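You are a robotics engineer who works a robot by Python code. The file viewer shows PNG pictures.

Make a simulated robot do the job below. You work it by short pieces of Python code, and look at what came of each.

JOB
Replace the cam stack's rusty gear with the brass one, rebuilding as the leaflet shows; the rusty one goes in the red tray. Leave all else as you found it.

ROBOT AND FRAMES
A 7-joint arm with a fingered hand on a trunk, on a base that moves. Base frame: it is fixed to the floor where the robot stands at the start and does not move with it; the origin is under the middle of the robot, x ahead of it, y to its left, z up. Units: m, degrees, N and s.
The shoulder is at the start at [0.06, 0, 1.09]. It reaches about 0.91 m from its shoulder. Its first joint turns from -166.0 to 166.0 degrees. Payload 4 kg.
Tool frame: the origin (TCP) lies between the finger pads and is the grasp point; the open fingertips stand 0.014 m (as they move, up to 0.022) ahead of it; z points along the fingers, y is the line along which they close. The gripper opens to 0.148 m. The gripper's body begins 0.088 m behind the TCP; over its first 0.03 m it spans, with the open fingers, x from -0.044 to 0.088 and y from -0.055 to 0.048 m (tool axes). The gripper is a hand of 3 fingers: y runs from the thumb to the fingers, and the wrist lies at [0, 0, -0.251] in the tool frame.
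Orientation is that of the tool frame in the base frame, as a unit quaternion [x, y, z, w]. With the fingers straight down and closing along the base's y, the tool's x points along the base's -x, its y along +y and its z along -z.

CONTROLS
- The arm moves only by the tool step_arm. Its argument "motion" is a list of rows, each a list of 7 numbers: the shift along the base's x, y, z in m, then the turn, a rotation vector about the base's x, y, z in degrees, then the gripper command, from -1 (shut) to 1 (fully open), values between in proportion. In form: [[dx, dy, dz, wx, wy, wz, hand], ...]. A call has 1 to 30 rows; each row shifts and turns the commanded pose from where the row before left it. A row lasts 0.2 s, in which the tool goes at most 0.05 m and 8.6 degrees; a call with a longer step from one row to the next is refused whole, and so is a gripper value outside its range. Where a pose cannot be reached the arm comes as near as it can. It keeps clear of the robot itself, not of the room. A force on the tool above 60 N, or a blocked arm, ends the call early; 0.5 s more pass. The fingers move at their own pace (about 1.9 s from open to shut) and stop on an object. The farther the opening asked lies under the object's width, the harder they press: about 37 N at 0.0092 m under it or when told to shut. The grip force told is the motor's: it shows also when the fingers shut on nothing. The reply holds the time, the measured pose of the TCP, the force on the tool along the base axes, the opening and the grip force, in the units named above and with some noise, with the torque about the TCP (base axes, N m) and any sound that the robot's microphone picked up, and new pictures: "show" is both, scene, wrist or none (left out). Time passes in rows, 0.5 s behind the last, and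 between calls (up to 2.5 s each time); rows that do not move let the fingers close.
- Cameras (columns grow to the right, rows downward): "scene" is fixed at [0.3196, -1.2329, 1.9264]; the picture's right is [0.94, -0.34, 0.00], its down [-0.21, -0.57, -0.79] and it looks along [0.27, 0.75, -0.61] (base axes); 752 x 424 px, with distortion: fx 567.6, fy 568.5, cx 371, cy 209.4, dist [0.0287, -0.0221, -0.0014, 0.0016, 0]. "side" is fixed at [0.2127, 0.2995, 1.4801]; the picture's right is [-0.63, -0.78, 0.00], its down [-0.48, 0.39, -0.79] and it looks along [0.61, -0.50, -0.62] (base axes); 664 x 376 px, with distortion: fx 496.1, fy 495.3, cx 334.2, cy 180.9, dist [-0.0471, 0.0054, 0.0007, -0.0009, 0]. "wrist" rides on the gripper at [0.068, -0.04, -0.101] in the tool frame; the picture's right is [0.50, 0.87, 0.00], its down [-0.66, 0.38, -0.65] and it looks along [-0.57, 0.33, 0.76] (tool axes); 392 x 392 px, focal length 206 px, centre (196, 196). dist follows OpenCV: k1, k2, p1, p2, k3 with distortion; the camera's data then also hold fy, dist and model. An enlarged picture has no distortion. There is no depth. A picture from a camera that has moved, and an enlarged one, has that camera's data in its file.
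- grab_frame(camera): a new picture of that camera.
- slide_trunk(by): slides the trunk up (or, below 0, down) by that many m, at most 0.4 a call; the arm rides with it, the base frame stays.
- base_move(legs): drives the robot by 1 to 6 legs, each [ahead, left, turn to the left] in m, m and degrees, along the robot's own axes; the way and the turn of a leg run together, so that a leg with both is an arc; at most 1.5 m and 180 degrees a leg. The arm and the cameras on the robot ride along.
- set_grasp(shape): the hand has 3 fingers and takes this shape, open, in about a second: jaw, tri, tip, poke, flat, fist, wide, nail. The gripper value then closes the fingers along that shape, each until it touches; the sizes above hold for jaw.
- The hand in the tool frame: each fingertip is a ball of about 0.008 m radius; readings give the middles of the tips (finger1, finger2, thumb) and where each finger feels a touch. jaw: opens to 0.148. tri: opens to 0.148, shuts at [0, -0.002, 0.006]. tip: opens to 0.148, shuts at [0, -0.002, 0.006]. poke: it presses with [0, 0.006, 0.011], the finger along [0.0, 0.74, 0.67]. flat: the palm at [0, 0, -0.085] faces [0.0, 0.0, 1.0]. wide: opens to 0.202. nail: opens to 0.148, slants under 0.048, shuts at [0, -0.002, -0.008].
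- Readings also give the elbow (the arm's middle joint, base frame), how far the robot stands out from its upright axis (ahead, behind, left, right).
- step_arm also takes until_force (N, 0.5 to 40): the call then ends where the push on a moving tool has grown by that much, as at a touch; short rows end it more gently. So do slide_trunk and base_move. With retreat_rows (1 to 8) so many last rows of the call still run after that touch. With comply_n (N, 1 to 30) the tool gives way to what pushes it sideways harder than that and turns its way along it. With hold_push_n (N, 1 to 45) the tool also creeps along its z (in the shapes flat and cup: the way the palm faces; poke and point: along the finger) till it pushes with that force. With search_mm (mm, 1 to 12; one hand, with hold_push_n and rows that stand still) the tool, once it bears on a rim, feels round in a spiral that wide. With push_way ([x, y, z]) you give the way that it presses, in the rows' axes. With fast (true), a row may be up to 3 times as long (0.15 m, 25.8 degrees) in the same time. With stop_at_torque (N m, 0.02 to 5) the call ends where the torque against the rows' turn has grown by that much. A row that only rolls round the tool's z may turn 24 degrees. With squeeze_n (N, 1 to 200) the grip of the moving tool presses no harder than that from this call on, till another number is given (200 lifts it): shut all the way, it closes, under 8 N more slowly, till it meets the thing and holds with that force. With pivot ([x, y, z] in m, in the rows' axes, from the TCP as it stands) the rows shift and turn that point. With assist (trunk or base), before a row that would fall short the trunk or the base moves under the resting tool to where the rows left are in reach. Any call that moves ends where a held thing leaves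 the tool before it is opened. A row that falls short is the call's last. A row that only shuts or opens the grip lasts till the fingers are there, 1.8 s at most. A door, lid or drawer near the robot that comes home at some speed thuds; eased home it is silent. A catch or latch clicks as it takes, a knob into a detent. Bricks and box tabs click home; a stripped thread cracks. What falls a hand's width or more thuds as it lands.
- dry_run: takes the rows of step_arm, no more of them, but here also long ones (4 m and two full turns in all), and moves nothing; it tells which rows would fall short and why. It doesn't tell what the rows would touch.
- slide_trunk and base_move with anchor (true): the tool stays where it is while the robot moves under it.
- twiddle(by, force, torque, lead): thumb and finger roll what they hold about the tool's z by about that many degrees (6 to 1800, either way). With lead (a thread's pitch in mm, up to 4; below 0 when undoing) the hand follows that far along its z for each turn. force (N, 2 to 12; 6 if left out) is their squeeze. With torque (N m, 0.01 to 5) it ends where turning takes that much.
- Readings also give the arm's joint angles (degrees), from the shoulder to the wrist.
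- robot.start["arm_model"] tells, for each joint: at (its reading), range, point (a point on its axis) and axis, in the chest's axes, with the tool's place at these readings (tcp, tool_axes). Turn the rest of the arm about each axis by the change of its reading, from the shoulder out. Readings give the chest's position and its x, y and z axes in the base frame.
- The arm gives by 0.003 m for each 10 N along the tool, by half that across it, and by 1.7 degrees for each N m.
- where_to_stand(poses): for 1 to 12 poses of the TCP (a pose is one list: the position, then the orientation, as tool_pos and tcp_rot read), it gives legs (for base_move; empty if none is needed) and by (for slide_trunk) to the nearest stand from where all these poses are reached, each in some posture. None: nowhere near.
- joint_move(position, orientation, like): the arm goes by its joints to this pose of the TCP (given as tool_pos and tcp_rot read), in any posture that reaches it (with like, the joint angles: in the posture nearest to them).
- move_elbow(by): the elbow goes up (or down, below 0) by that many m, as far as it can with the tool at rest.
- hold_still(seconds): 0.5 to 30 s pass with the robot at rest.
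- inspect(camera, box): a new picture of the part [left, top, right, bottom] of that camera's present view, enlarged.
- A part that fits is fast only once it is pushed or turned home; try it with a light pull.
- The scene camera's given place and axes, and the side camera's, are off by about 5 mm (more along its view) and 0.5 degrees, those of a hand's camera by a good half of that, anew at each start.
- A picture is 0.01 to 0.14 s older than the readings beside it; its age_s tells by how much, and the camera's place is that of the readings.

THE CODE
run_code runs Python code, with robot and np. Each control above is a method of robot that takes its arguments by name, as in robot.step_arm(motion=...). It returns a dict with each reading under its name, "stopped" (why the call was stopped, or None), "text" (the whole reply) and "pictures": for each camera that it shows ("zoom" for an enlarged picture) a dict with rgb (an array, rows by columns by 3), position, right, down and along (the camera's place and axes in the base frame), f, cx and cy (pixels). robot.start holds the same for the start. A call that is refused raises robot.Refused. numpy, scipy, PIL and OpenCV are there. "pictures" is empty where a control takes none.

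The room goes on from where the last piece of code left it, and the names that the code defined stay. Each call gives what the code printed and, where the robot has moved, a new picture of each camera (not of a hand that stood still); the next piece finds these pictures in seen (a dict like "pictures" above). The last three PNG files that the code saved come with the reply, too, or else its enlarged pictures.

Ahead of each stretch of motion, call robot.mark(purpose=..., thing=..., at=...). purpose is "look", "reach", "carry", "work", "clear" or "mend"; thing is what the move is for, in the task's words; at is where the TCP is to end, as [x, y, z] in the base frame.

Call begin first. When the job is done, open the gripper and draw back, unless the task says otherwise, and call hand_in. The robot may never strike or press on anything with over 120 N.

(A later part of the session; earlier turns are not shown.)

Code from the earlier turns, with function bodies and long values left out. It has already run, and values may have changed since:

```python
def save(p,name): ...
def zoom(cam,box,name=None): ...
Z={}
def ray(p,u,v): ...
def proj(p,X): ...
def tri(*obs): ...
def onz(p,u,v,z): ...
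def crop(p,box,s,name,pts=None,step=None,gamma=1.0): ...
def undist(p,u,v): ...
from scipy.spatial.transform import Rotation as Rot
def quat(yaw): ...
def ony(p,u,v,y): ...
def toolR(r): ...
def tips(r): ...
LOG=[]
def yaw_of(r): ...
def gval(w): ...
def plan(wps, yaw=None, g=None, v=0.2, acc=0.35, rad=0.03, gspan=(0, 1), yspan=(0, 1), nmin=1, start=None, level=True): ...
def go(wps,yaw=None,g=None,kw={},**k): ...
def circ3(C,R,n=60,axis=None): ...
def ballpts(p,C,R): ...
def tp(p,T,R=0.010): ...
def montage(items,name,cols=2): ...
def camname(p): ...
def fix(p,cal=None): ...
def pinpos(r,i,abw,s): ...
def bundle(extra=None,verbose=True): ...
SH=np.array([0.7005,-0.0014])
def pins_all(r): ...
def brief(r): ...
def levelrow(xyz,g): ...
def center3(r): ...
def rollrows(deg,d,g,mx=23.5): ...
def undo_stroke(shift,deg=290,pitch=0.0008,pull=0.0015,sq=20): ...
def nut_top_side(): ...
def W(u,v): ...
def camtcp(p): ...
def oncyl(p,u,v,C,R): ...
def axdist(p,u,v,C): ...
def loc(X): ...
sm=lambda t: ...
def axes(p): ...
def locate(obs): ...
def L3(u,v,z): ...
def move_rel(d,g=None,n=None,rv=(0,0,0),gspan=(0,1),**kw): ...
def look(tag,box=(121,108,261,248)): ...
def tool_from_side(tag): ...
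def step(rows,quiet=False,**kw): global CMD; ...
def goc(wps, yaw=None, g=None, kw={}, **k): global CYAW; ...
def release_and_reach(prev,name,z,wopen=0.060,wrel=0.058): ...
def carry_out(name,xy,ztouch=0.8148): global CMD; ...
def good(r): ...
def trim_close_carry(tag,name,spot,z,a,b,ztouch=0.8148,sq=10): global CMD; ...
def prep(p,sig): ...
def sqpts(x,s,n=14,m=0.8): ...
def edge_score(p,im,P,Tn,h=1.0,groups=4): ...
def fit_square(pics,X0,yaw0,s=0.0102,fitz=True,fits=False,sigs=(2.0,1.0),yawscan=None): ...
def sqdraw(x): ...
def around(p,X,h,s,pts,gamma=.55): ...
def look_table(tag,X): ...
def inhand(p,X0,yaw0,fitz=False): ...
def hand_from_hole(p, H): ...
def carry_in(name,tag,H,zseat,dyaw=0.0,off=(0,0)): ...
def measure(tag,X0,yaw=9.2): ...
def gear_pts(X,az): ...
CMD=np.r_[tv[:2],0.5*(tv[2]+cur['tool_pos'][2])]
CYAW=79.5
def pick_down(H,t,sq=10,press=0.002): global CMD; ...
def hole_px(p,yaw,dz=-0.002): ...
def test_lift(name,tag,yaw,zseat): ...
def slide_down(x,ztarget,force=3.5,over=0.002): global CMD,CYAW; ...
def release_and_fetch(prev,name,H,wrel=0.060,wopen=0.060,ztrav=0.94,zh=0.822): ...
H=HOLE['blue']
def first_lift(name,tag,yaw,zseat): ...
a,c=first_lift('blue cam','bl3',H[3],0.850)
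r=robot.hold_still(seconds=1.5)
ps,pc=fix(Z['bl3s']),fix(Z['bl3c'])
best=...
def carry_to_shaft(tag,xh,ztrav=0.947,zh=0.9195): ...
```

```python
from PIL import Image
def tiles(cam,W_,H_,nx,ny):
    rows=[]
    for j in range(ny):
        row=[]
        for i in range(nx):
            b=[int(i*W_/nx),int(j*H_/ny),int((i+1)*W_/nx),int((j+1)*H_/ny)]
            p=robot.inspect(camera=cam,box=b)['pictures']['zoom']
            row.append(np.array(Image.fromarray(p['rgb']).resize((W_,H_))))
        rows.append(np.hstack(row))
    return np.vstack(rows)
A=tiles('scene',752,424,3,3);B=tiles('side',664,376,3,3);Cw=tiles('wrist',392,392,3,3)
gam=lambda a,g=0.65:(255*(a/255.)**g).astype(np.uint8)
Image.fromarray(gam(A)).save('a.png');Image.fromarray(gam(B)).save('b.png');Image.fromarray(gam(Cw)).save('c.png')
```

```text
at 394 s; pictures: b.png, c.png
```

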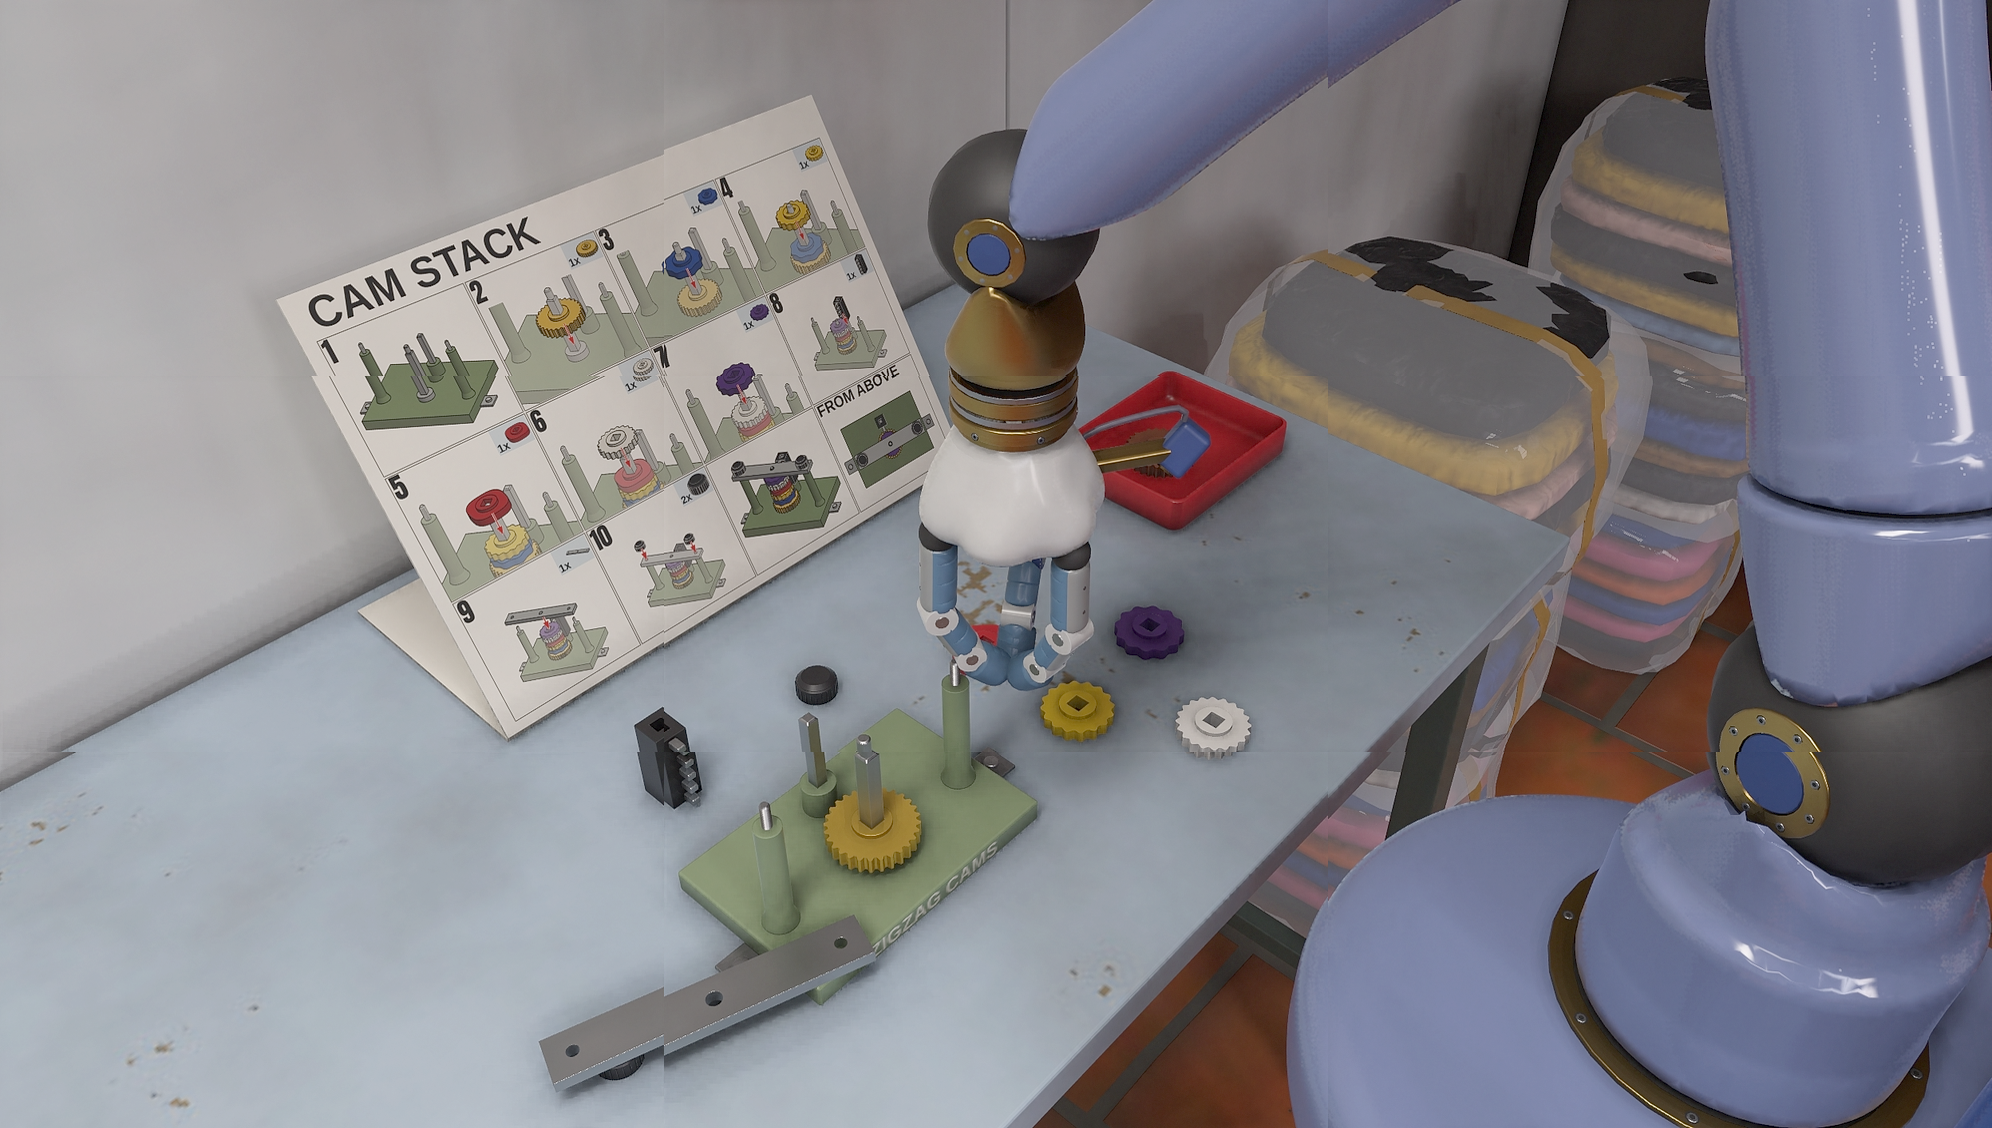

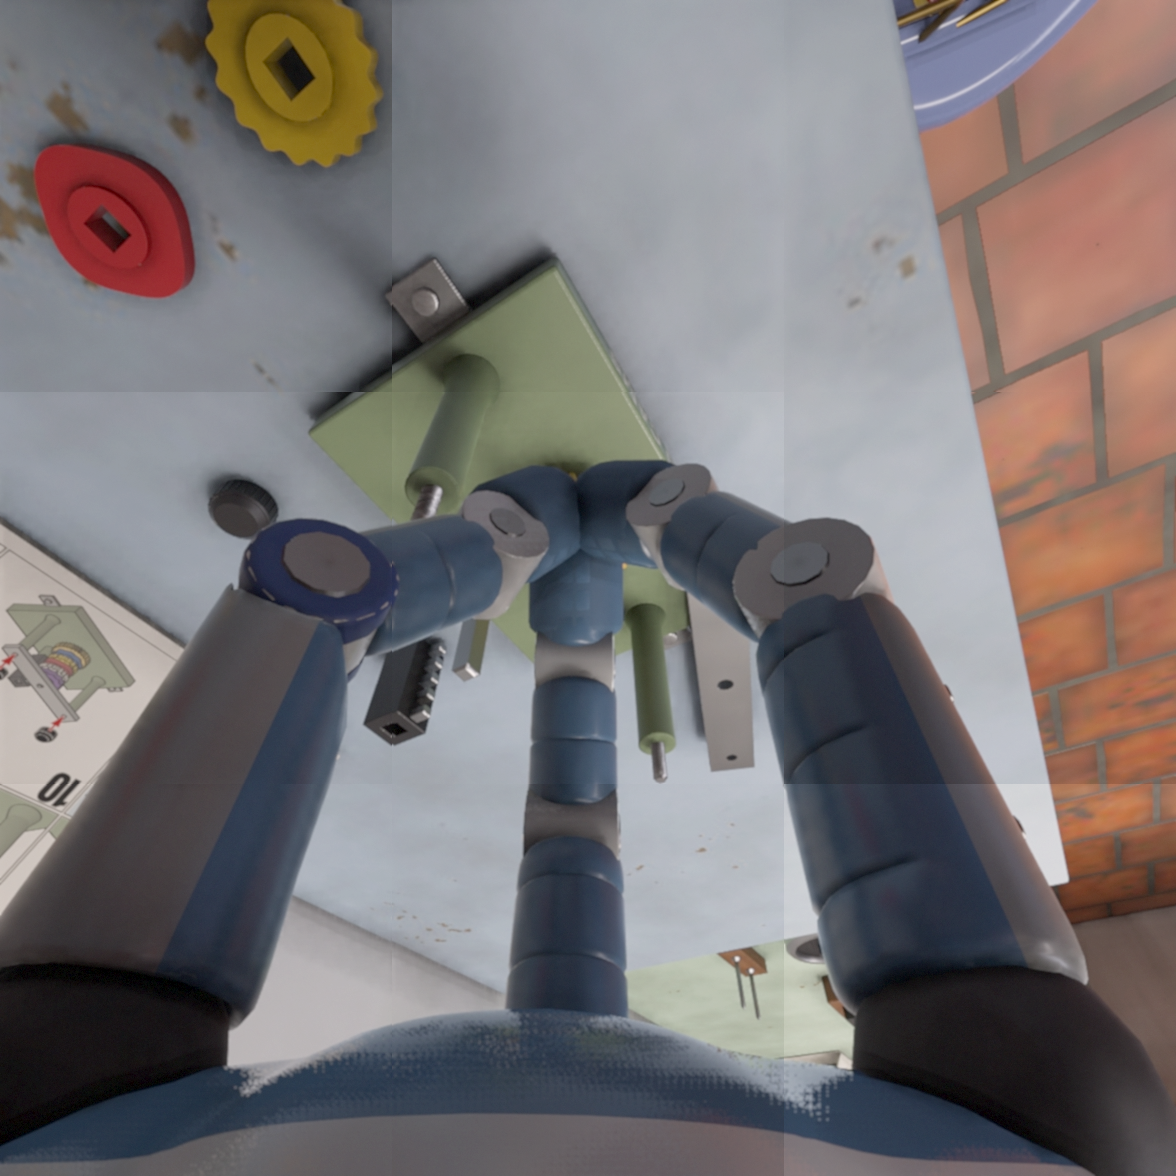

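```python
Image.fromarray(gam(A)).resize((1880,1060)).save('a.png');print(A.shape)
```

```text
(1272, 2256, 3)
at 394 s; pictures: a.png
```

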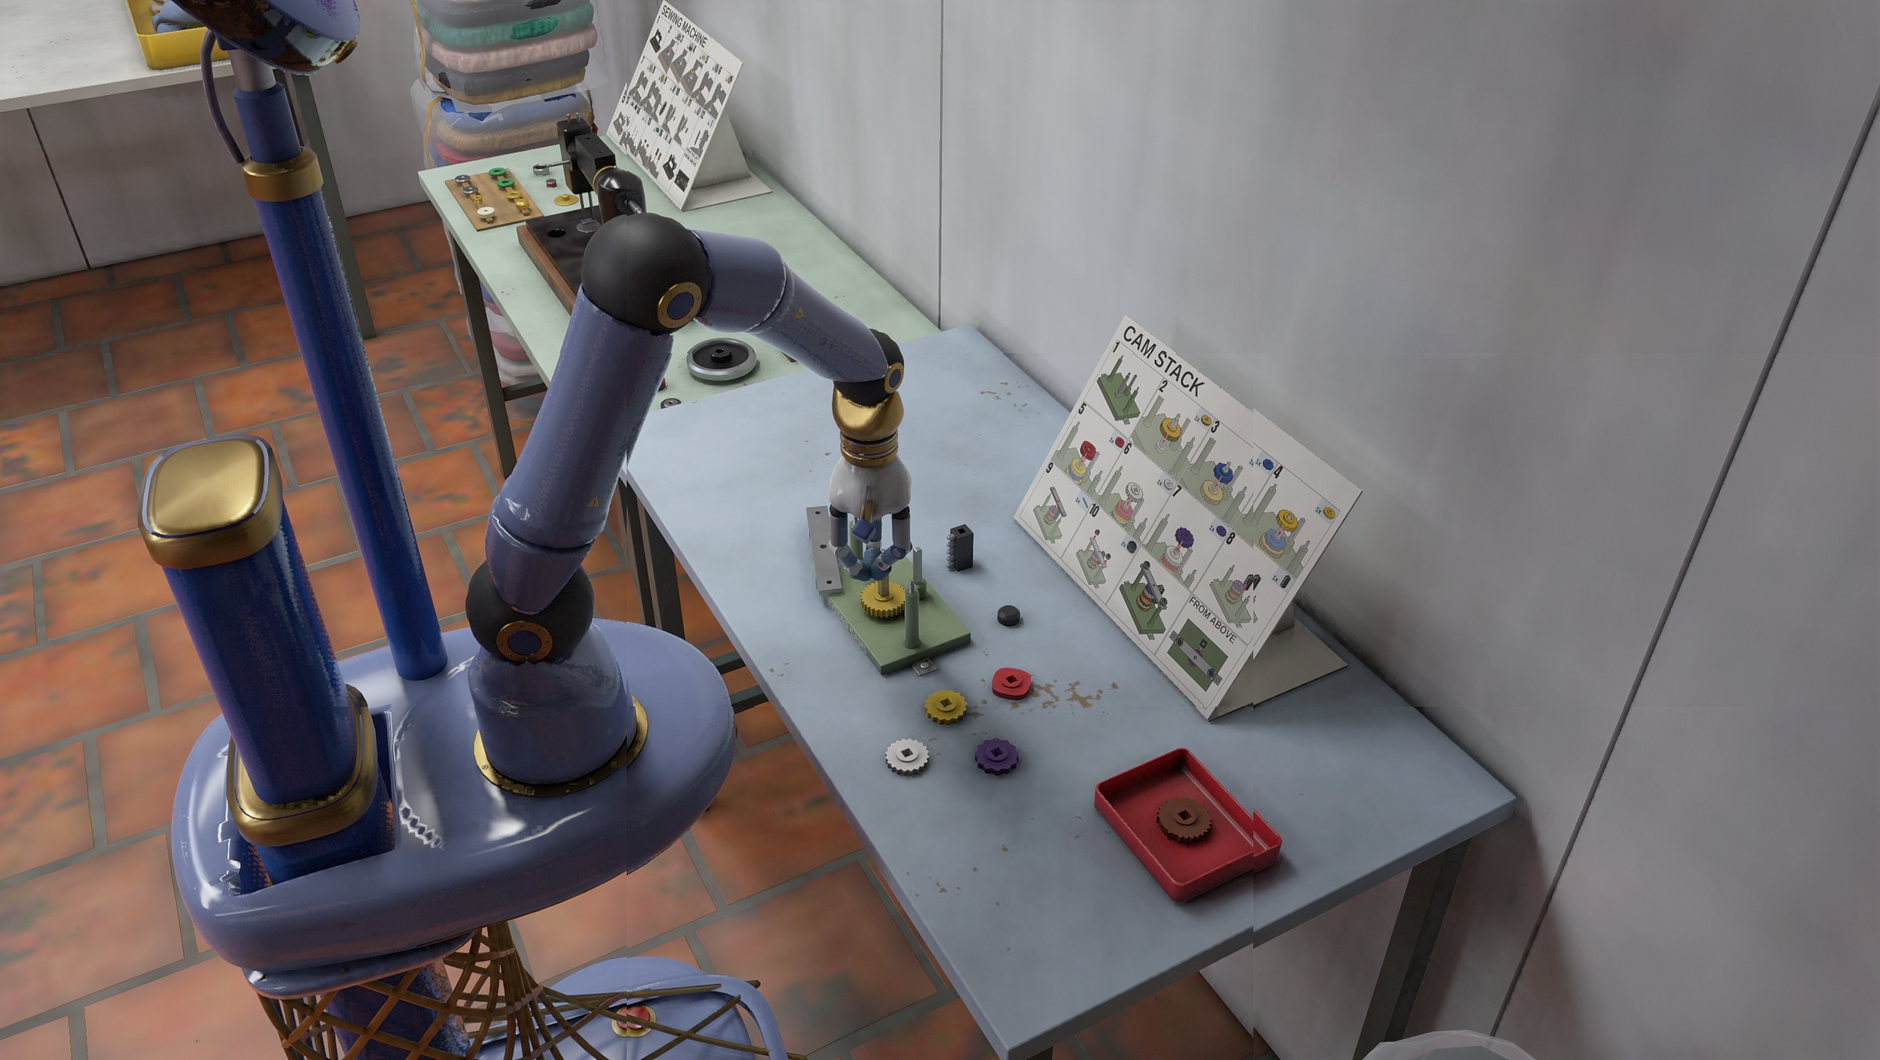

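```python
r=robot.hold_still(seconds=0.5);cur=r;print(r['text'])
S={c:robot.grab_frame(camera=c)['pictures'][c] for c in ('scene','side','wrist')}
pc=fix(S['scene']);ps=fix(S['side'])
for uv in [(404,424),(250,188),(608,320),(389,131)]:
    print(uv,onz(pc,*uv,0.8))
for uv in [(523,179),(335,376)]:
    print(uv,onz(ps,*uv,0.8))
```

```text
t: 394.8
tool_pos: [0.6648, -0.0749, 0.9477]
tcp_rot: [-0.328, 0.945, -0.001, 0.001]
wrist_force: [-0.3, -0.6, -0.5]
mean force: [-0.06, -0.43, 0.41]
torque: [0.0, -0.01, 0.02]
width: 0.0
gripper_force: 9.1
shape: tri
fingertips: [[0.0056, 0.0042, 0.0057], [-0.0057, 0.0048, 0.0057], [-0.0006, -0.0051, 0.0063]]
joint angles: [12.9, 18.9, 36.8, 120.2, -15.9, 45.5, -94.7]
elbow: [0.4444, -0.2082, 1.4013]
trunk travel left (down, up): [-0.526, 0.064]
robot x, y, heading: [0.2446, -0.1992, 0.0]
stands out: [0.474, 0.315, 0.328, 0.287]
chest position: [0.2483, -0.1984, 1.0889]
chest axes: [[1.0, -0.0001, -0.0001], [0.0001, 1.0, -0.0001], [0.0001, 0.0001, 1.0]]
(404, 424) [ 0.6237 -0.5981  0.8   ]
(250, 188) [0.4612 0.4031 0.8   ]
(608, 320) [ 1.2368 -0.4982  0.8   ]
(389, 131) [1.0506 0.6113 0.8   ]
(523, 179) [ 0.6274 -0.5815  0.8   ]
(335, 376) [0.5222 0.0435 0.8   ]
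at 395 s; pictures: scene, wrist, side
```

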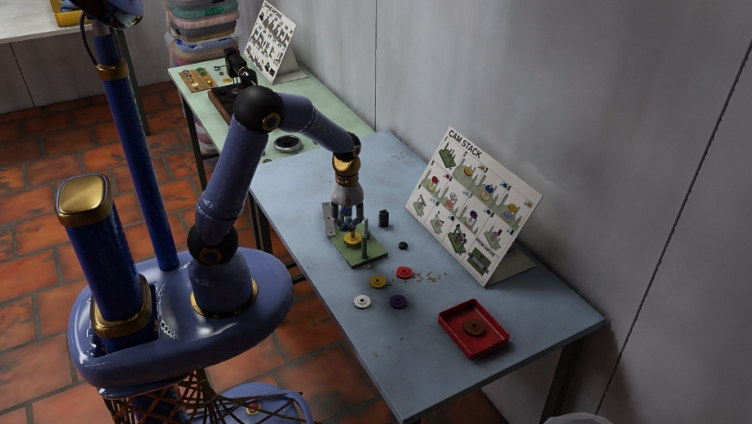

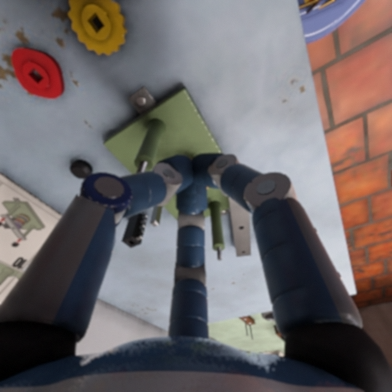

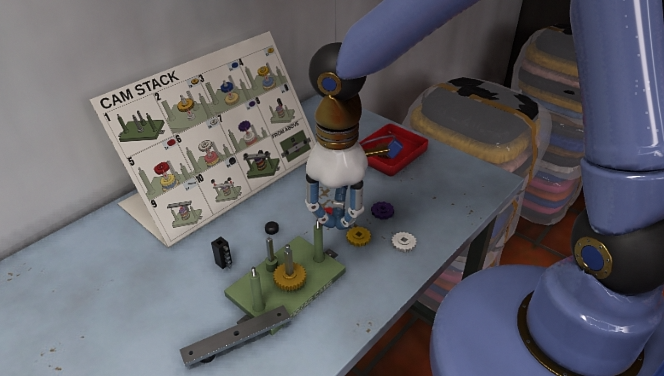

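```python
def zs(cam,box,size,g=0.6):
    p=robot.inspect(camera=cam,box=list(box))['pictures']['zoom'];return np.array(Image.fromarray(gam(p['rgb'],g)).resize(size))
a=np.vstack([np.hstack([zs('scene',[240,200,380,279],(752,424)),zs('scene',[240,275,380,354],(752,424))]),np.hstack([zs('scene',[180,345,320,424],(752,424)),zs('scene',[400,345,540,424],(752,424))])])
Image.fromarray(a).save('a.png')
b=np.vstack([np.hstack([zs('side',[350,290,500,375],(664,376)),zs('side',[470,190,620,275],(664,376))]),np.hstack([zs('wrist',[290,0,392,102],(664,376)),zs('wrist',[310,200,392,282],(664,376))])])
Image.fromarray(b).save('b.png')
# floor map
import cv2
def ortho(p,z,xr,yr,res=0.004):
    xs=np.arange(xr[1],xr[0],-res);ys=np.arange(yr[1],yr[0],-res)
    X,Y=np.meshgrid(xs,ys,indexing='ij');P=np.stack([X,Y,np.full_like(X,z)],-1).reshape(-1,3)
    uv=proj(p,P).astype(np.float32);zz=(P-p['position'])@np.array(p['along']);uv[zz<0.02]=-10
    return cv2.remap(p['rgb'],uv[:,0].reshape(X.shape),uv[:,1].reshape(X.shape),cv2.INTER_LINEAR)
ims=[gam(ortho(fix(S[c]),0,(-0.6,1.4),(-1.0,1.0))) for c in ('scene','side','wrist')]
M=np.hstack(ims).copy()
for k in range(3):
    for x_ in np.arange(-0.4,1.4,0.2):
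        cv2.putText(M,f'{x_:.1f}',(k*500+2,int((1.4-x_)/0.004)),0,0.4,(0,255,0))
    for y_ in np.arange(-0.8,1.0,0.2):
        cv2.putText(M,f'{y_:.1f}',(k*500+int((1.0-y_)/0.004)-10,12),0,0.4,(0,255,0))
    pts=np.array([[0.6237,-0.5981],[0.4612,0.4031],[1.0506,0.6113],[1.2368,-0.4982]])
    cv2.polylines(M,[np.stack([k*500+(1-pts[:,1])/0.004,(1.4-pts[:,0])/0.004],1).astype(np.int32)],True,(0,255,0))
    cv2.circle(M,(int(k*500+1.199/0.004),int((1.4-0.2446)/0.004)),int(0.3/0.004),(255,255,0))
Image.fromarray(M).save('c.png')
```

```text
at 395 s; pictures: a.png, b.png, c.png
```

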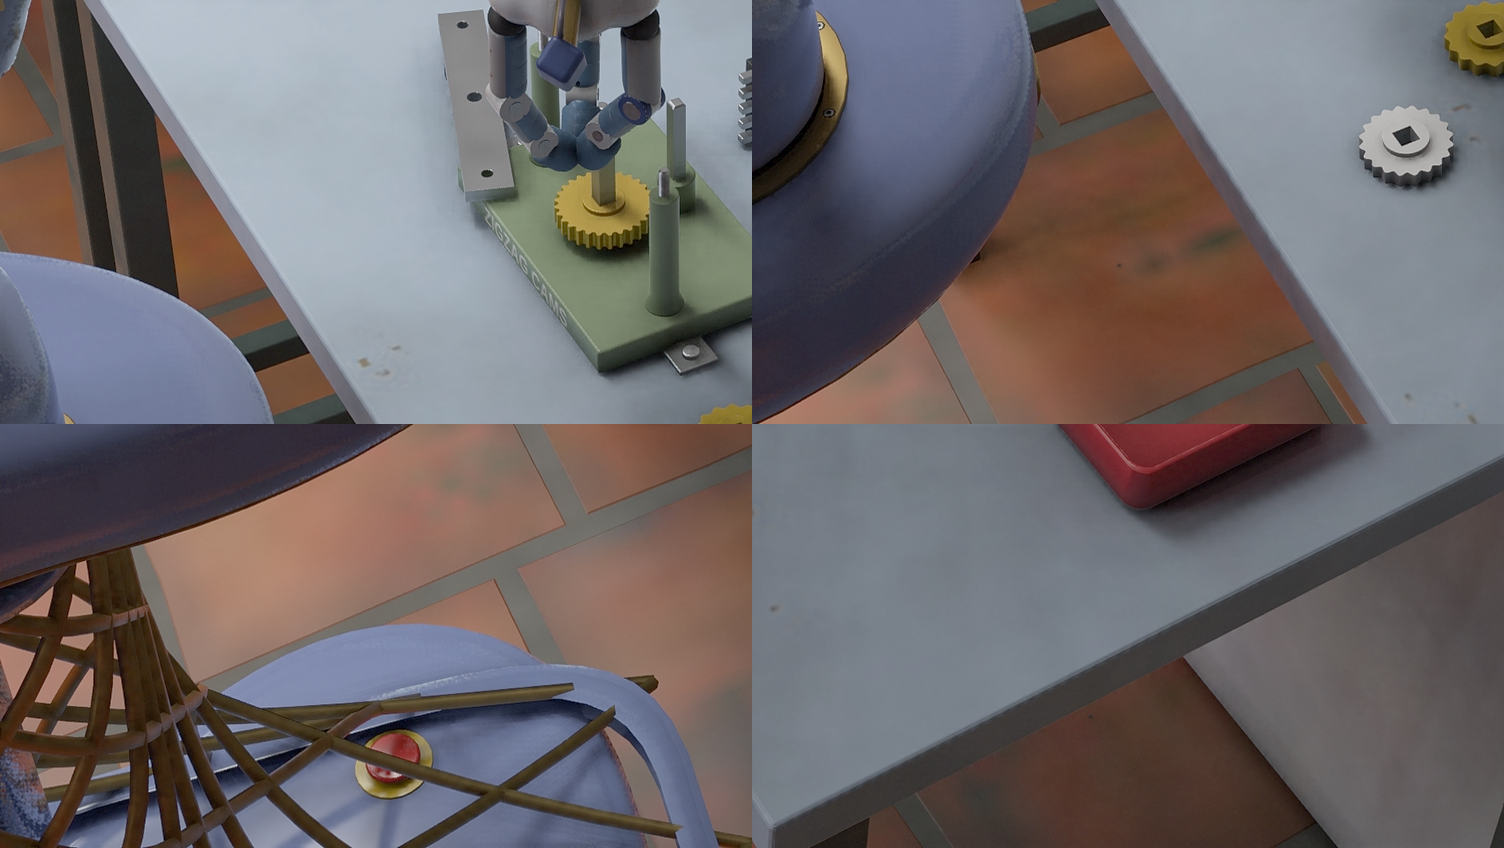

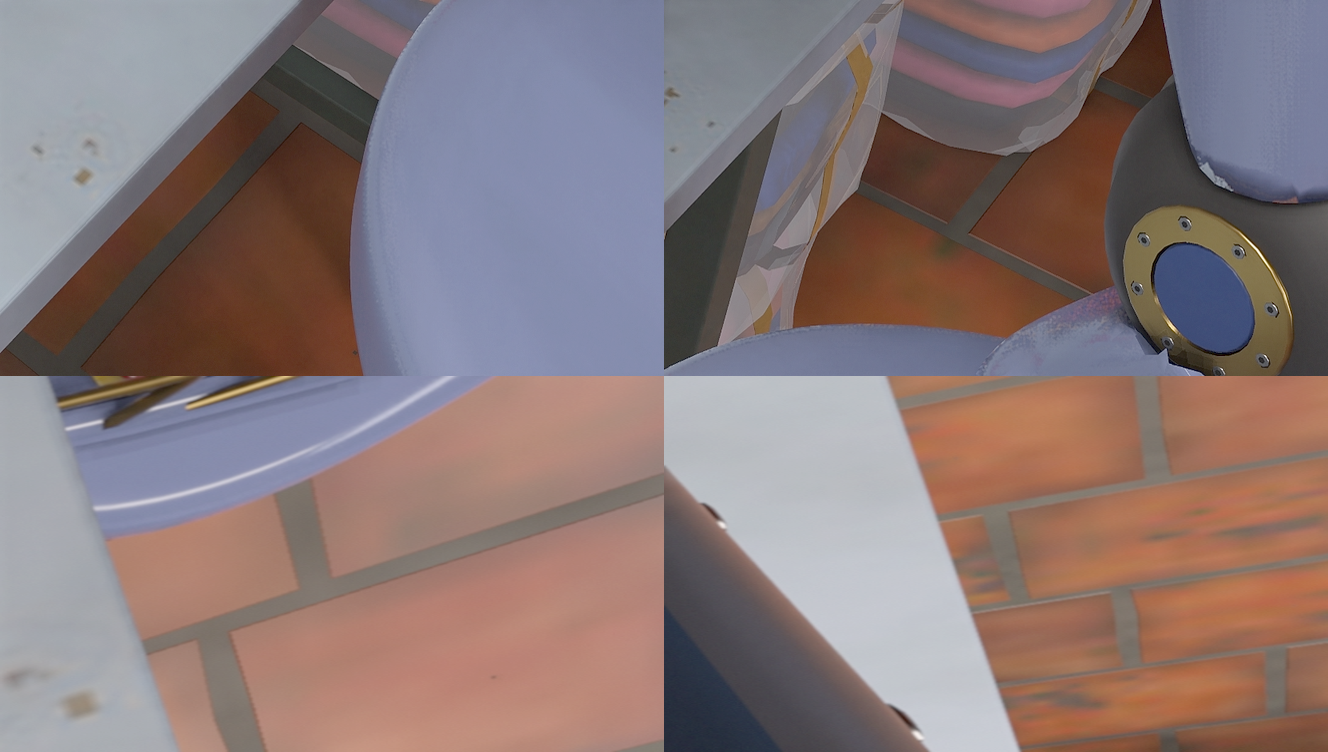

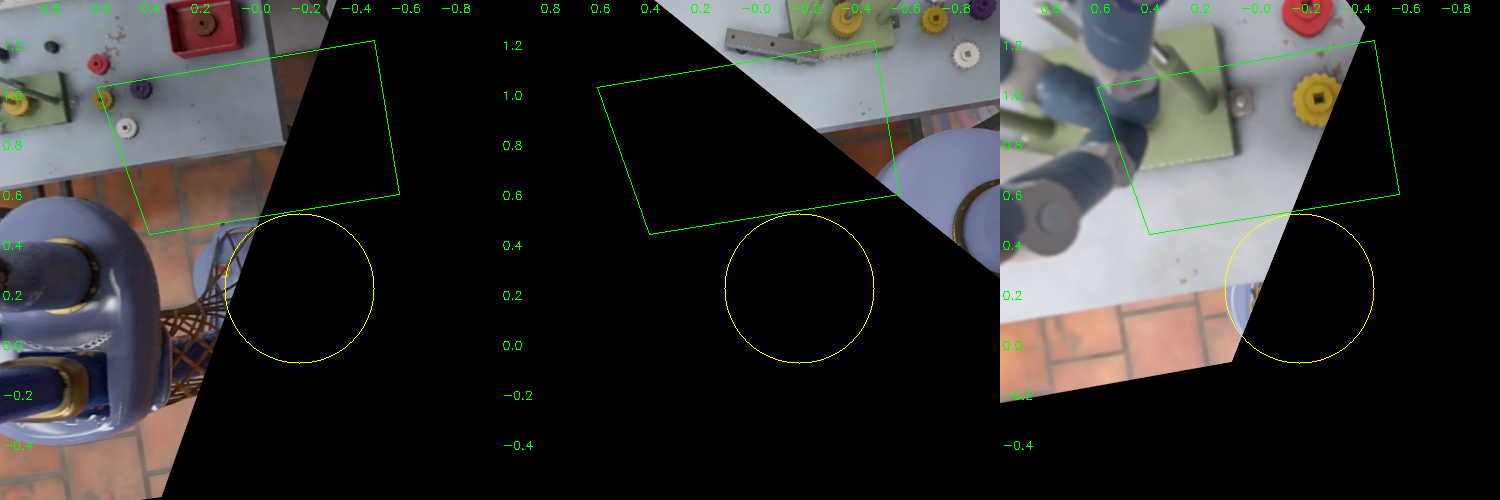

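```python
idx=[i for i,r in enumerate(LOG) if r['stopped'] and 'left the tool' in r['stopped']]
print(idx,len(LOG))
for i in idx:
    for r in LOG[i-4:i+1]:
        brief(r);print('     ',r['fingertips'])
    print()
print(robot.start['text'][:3000])
```

```text
[3, 108, 127] 128

t 333.2 pos [ 0.8919 -0.4089  0.8174] yaw 39.2 tilt [-0.29 -0.22] F [0.24, -0.02, 0.92] T [0.03, 0.0, 0.03] w 0.0598 gf 0.0 j7 -137.2 | touch: [[0.0315, 0.0221, 0.0147], [-0.0299, 0.0216, 0.0147], None]
      [[0.0344, 0.0176, 0.0057], [-0.0325, 0.0183, 0.004], [0.0004, -0.0364, 0.0056]]
t 336.1 pos [ 0.8768 -0.2198  0.8221] yaw 64.3 tilt [-0.17 -0.38] F [1.0, -0.5, -0.1] T [0.03, -0.04, 0.01] w 0.0671 gf 0.1 j7 -137.5
      [[0.0353, 0.02, 0.0057], [-0.036, 0.0209, 0.0059], [-0.0006, -0.0406, 0.0063]]
t 337.8 pos [ 0.8784 -0.2225  0.8175] yaw 64.3 tilt [ 0.02 -0.25] F [-0.2, -0.2, 0.5] T [-0.01, -0.02, 0.02] w 0.067 gf 0.0 j7 -137.7 | a touch in row 4; it went on from row 6: 
      [[0.0353, 0.02, 0.0057], [-0.036, 0.0209, 0.0059], [-0.0006, -0.0406, 0.0063]]
t 339.3 pos [ 0.8786 -0.2225  0.8173] yaw 64.0 tilt [-0.01 -0.41] F [-0.02, -0.21, -0.03] T [-0.05, 0.03, -0.01] w 0.05 gf 11.8 j7 -137.6 | touch: [[0.0236, 0.0152, 0.0065], [-0.0243, 0.014, 0.0063], [-0.0002, -0.0259, 0.0064]]
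      [[0.0288, 0.0166, 0.0054], [-0.0285, 0.0156, 0.0064], [-0.0005, -0.0308, 0.0052]]
t 342.5 pos [ 0.7798 -0.0964  0.9489] yaw 43.1 tilt [-0.06 -0.15] F [0.6, -0.5, -0.1] T [-0.05, 0.0, 0.0] w 0.0248 gf 0.1 j7 -104.9 STOP stopped in row 14: the held thing left the tool; the commanded pose is now the measured one | heard: thud
      [[0.0186, 0.0098, 0.0064], [-0.0174, 0.0095, 0.0056], [0.0005, -0.0204, 0.0059]]

t 382.3 pos [ 0.6279 -0.1441  0.8213] yaw 39.9 tilt [-0.03 -0.25] F [-1.1, -0.3, 0.3] T [-0.04, 0.01, 0.02] w 0.0592 gf 0.1 j7 -91.5
      [[0.0328, 0.0195, 0.0059], [-0.0328, 0.0187, 0.0055], [0.0, -0.0379, 0.0052]]
t 384.1 pos [ 0.6261 -0.147   0.8155] yaw 39.9 tilt [ 0.25 -0.03] F [0.4, 0.0, 6.7] T [0.04, 0.05, 0.0] w 0.0609 gf 0.0 j7 -90.7 | touch: [[0.0323, 0.0203, 0.0153], [-0.0328, 0.0201, 0.0148], None] | a touch in row 4; it went on from row 8: 
      [[0.033, 0.0187, 0.0052], [-0.0328, 0.0187, 0.0055], [0.0, -0.0379, 0.0052]]
t 385.2 pos [ 0.6259 -0.1467  0.816 ] yaw 39.9 tilt [-0.07 -0.15] F [-0.44, 0.44, 6.48] T [0.06, 0.02, -0.03] w 0.0395 gf 3.2 j7 -90.8 | touch: [[0.0259, 0.0151, 0.0134], [-0.0259, 0.0155, 0.0132], [-0.0002, -0.0234, 0.0124]]
      [[0.0282, 0.0164, 0.0068], [-0.0277, 0.016, 0.007], [-0.0007, -0.0252, 0.0061]]
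t 387.1 pos [ 0.6266 -0.1448  0.8292] yaw 39.9 tilt [ 0.12 -0.32] F [0.0, 1.5, 0.9] T [0.02, 0.0, 0.01] w 0.0403 gf 8.6 j7 -92.2 | touch: [[0.0207, 0.0128, 0.007], [-0.0222, 0.013, 0.0064], [-0.0013, -0.0186, 0.0066]]
      [[0.0263, 0.0146, 0.0056], [-0.0269, 0.0162, 0.0045], [0.0006, -0.0246, 0.0047]]
t 391.3 pos [ 0.6651 -0.0746  0.9475] yaw 38.3 tilt [ 0.04 -0.11] F [0.7, 0.1, -0.3] T [0.0, 0.05, -0.01] w 0.0205 gf 0.0 j7 -94.7 STOP stopped in row 12: the held thing left the tool; the commanded pose is now the measured one | heard: thud, thud
      [[0.0171, 0.0098, 0.006], [-0.0173, 0.0096, 0.0061], [-0.0004, -0.0146, 0.0053]]

t: 0.0
tool_pos: [0.3997, -0.0979, 1.0242]
tcp_rot: [-0.001, 1.0, 0.0, 0.001]
wrist_force: [-0.2, -0.2, 1.1]
torque: [-0.01, -0.02, -0.02]
width: 0.1479
gripper_force: 0.1
shape: jaw
fingertips: [[0.0715, 0.0405, 0.0057], [-0.071, 0.0411, 0.0061], [0.0002, -0.0822, 0.0062]]
joint angles: [-2.8, 5.0, -19.8, 118.7, 2.0, 56.6, -108.1]
elbow: [0.1241, -0.0116, 1.4239]
trunk travel left (down, up): [-0.525, 0.065]
robot x, y, heading: [0.0009, 0.0042, 0.1]
stands out: [0.483, 0.285, 0.328, 0.261]
chest position: [-0.0002, -0.0003, 1.0902]
chest axes: [[1.0, 0.0, 0.0], [0.0, 1.0, 0.0], [0.0, 0.0, 1.0]]
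at 395 s; pictures: none, as the robot has not moved
```

```python
rows=plan([[0.60,-0.30,0.97],[0.46,-0.63,0.97],[0.46,-0.63,0.62]],yaw=38.3,g=1.0,v=0.25,acc=0.35,rad=0.10)
print(len(rows));print(robot.dry_run(motion=rows)['text'])
```

```text
28
every row is in reach
fingertips at the last pose, as now bent (base frame): [[0.453, -0.631, 0.614], [0.462, -0.622, 0.614], [0.463, -0.634, 0.614]]
at 395 s; pictures: scene, wrist, side
```

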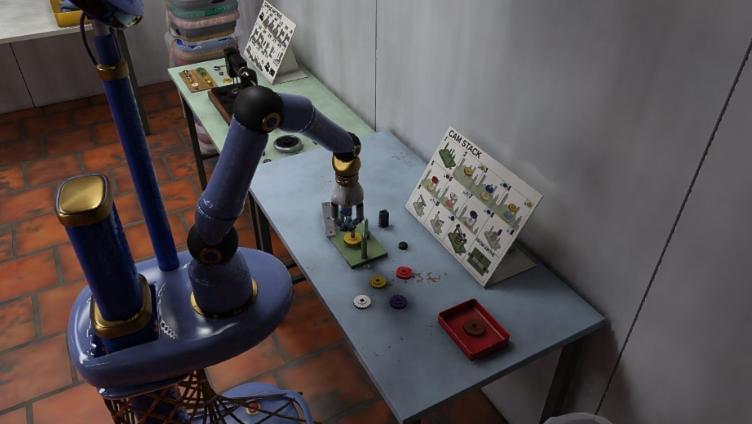

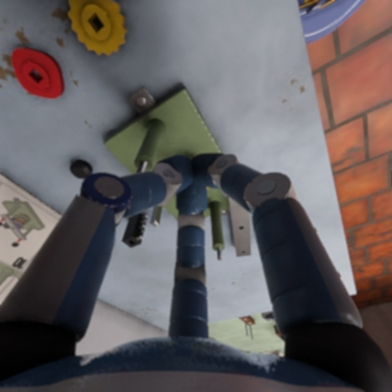

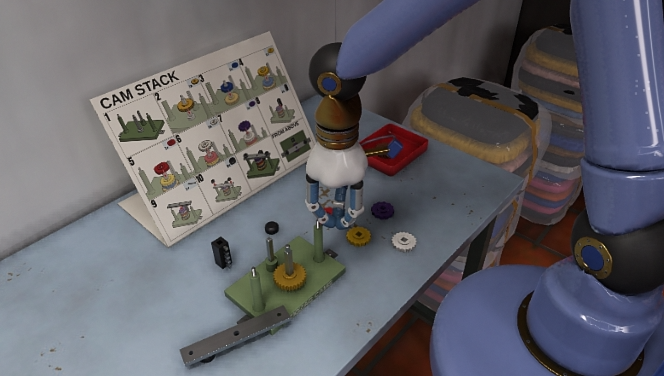

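```python
robot.mark(purpose="mend",thing="blue cam (find where it fell)",at=[0.46,-0.63,0.66])
r=robot.set_grasp(shape='nail');cur=r;G=1.0;brief(r);print(r['fingertips'])
r=go([[0.60,-0.30,0.97],[0.46,-0.63,0.97],[0.46,-0.63,0.66]],yaw=38.3,g=1.0,v=0.28,acc=0.4,rad=0.10,kw=dict(show='none') if False else {})
CMD=np.array([0.46,-0.63,0.66]);CYAW=38.3
Cw=tiles('wrist',392,392,3,3);Image.fromarray(gam(Cw)).save('c.png')
```

```text
t 395.7 pos [ 0.6648 -0.0749  0.9478] yaw 38.3 tilt [ 0.15 -0.07] F [-0.2, 0.3, 0.1] T [-0.03, -0.04, -0.02] w 0.1388 gf 0.0 j7 -94.7
[[0.0674, 0.0388, 0.0066], [-0.068, 0.0388, 0.008], [-0.0001, -0.0765, 0.0078]]
Traceback (most recent call last):
  File "code112", line 3, in <module>
    r=go([[0.60,-0.30,0.97],[0.46,-0.63,0.97],[0.46,-0.63,0.66]],yaw=38.3,g=1.0,v=0.28,acc=0.4,rad=0.10,kw=dict(show='none') if False else {})
  File "code13", line 47, in go
    def go(wps,yaw=None,g=None,kw={},**k): return step(plan(wps,yaw,g,**k),**kw)
                                                  ~~~~^^^^^^^^^^^^^^^^^^^^^^^^^^
  File "code69", line 7, in step
    r=_step(rows,quiet,**kw);d=np.sum([row[:3] for row in rows],0)
  File "code13", line 22, in step
    r=robot.step_arm(motion=rows,**kw);cur=r;G=rows[-1][6];LOG.append({k:v for k,v in r.items() if k!='pictures'})
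Refused: row 10 steps farther than a row can; nothing moved
at 396 s; pictures: scene, wrist, side
```

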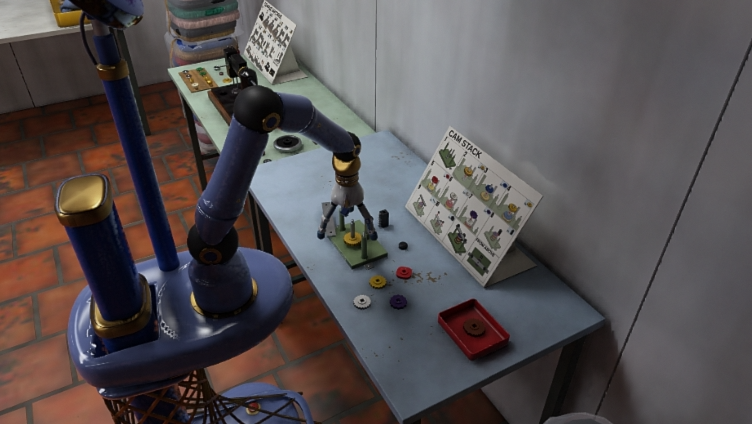

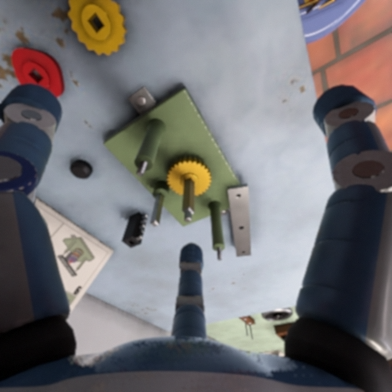

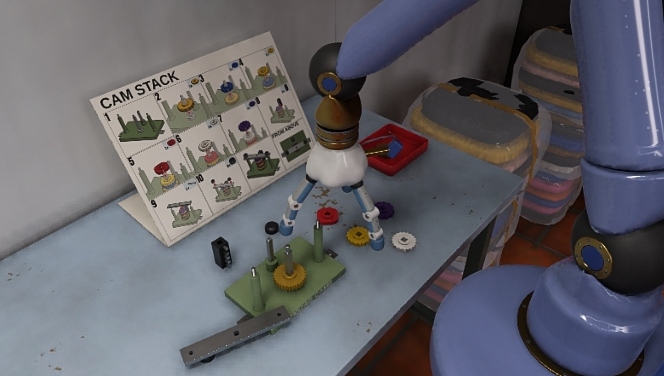

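```python
r=go([[0.60,-0.30,0.97],[0.46,-0.63,0.97],[0.46,-0.63,0.66]],yaw=38.3,g=1.0,v=0.24,acc=0.35,rad=0.10)
CMD=np.array([0.46,-0.63,0.66]);CYAW=38.3
Cw=tiles('wrist',392,392,3,3);Image.fromarray(gam(Cw)).save('c.png')
```

```text
t 402.0 pos [ 0.4606 -0.6297  0.6606] yaw 38.3 tilt [ 0.08 -0.22] F [-0.7, -0.4, 0.5] T [0.02, -0.05, 0.03] w 0.1478 gf 0.0 j7 -151.8
at 402 s; pictures: scene, wrist, side, c.png
```

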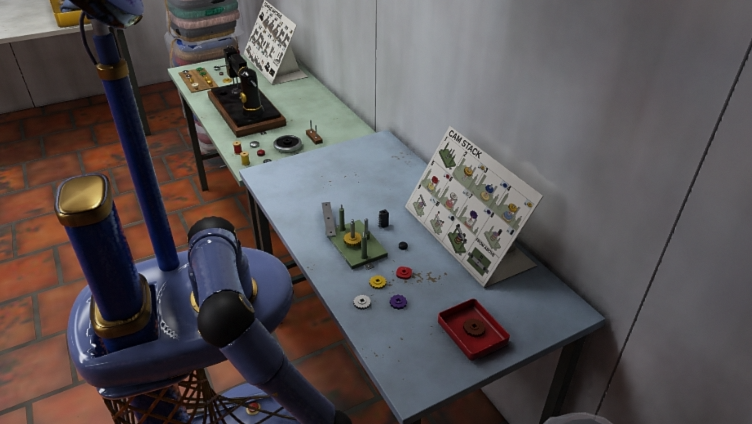

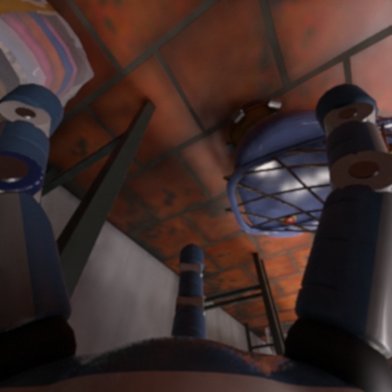

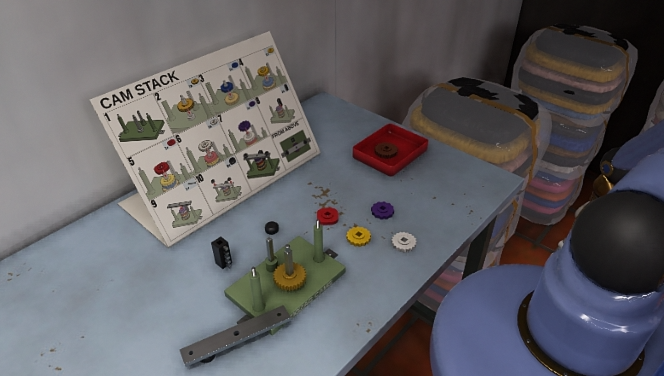

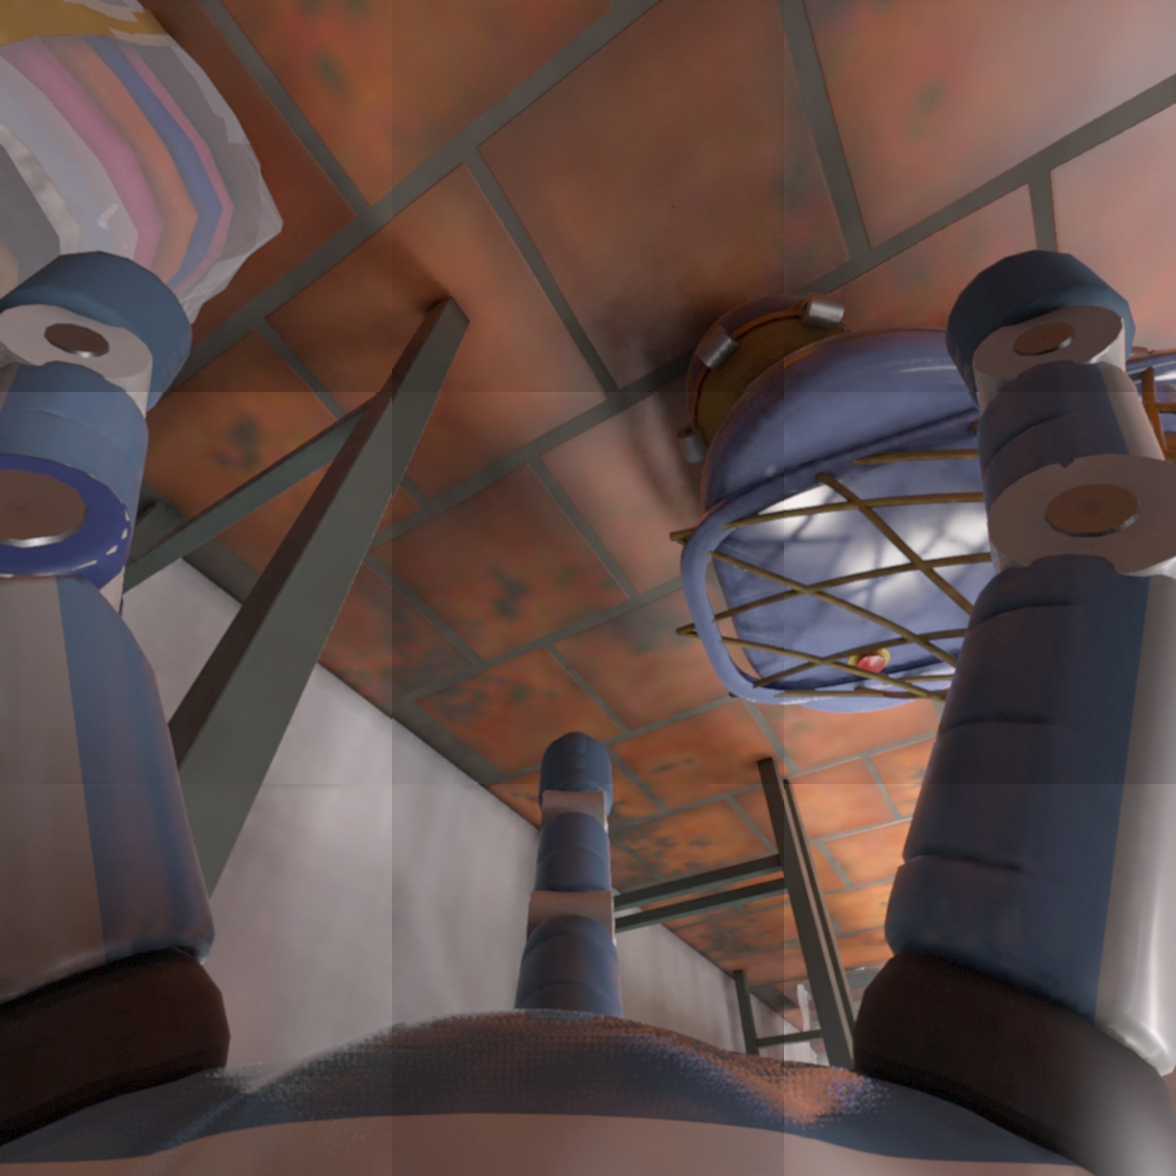

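```python
S2={c:robot.grab_frame(camera=c)['pictures'][c] for c in ('scene','side','wrist')}
a=np.vstack([np.hstack([zs('wrist',[215,90,335,210],(640,640),.55),zs('wrist',[215,170,335,290],(640,640),.55)]),np.hstack([zs('wrist',[90,180,210,300],(640,640),.5),zs('wrist',[20,100,140,220],(640,640),.5)])])
Image.fromarray(a).save('a.png')
b=np.vstack([np.hstack([zs('scene',[60,240,300,375],(752,424)),zs('scene',[0,289,240,424],(752,424))]),np.hstack([zs('scene',[0,100,240,235],(752,424)),zs('scene',[440,220,620,321],(752,424))])])
Image.fromarray(b).save('b.png')
def floormap(pics,z=0,name='c.png'):
    ims=[gam(ortho(fix(p),z,(-0.8,1.4),(-1.2,1.2),0.004)) for p in pics]
    M=np.hstack(ims).copy();w=ims[0].shape[1]
    for k in range(len(pics)):
        for x_ in np.arange(-0.6,1.4,0.2): cv2.putText(M,f'{x_:.1f}',(k*w+2,int((1.4-x_)/0.004)),0,0.4,(0,255,0))
        for y_ in np.arange(-1.0,1.2,0.2): cv2.putText(M,f'{y_:.1f}',(k*w+int((1.2-y_)/0.004)-10,12),0,0.4,(0,255,0))
        pts=np.array([[0.6237,-0.5981],[0.4612,0.4031],[1.0506,0.6113],[1.2368,-0.4982]])
        cv2.polylines(M,[np.stack([k*w+(1.2-pts[:,1])/0.004,(1.4-pts[:,0])/0.004],1).astype(np.int32)],True,(0,255,0))
        bx,by=cur['robot x, y, heading'][:2]
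        cv2.circle(M,(int(k*w+(1.2-by)/0.004),int((1.4-bx)/0.004)),int(0.3/0.004),(255,255,0))
    Image.fromarray(M).save(name)
floormap([S2['scene'],S2['wrist'],S['wrist']])
```

```text
at 402 s; pictures: a.png, b.png, c.png
```

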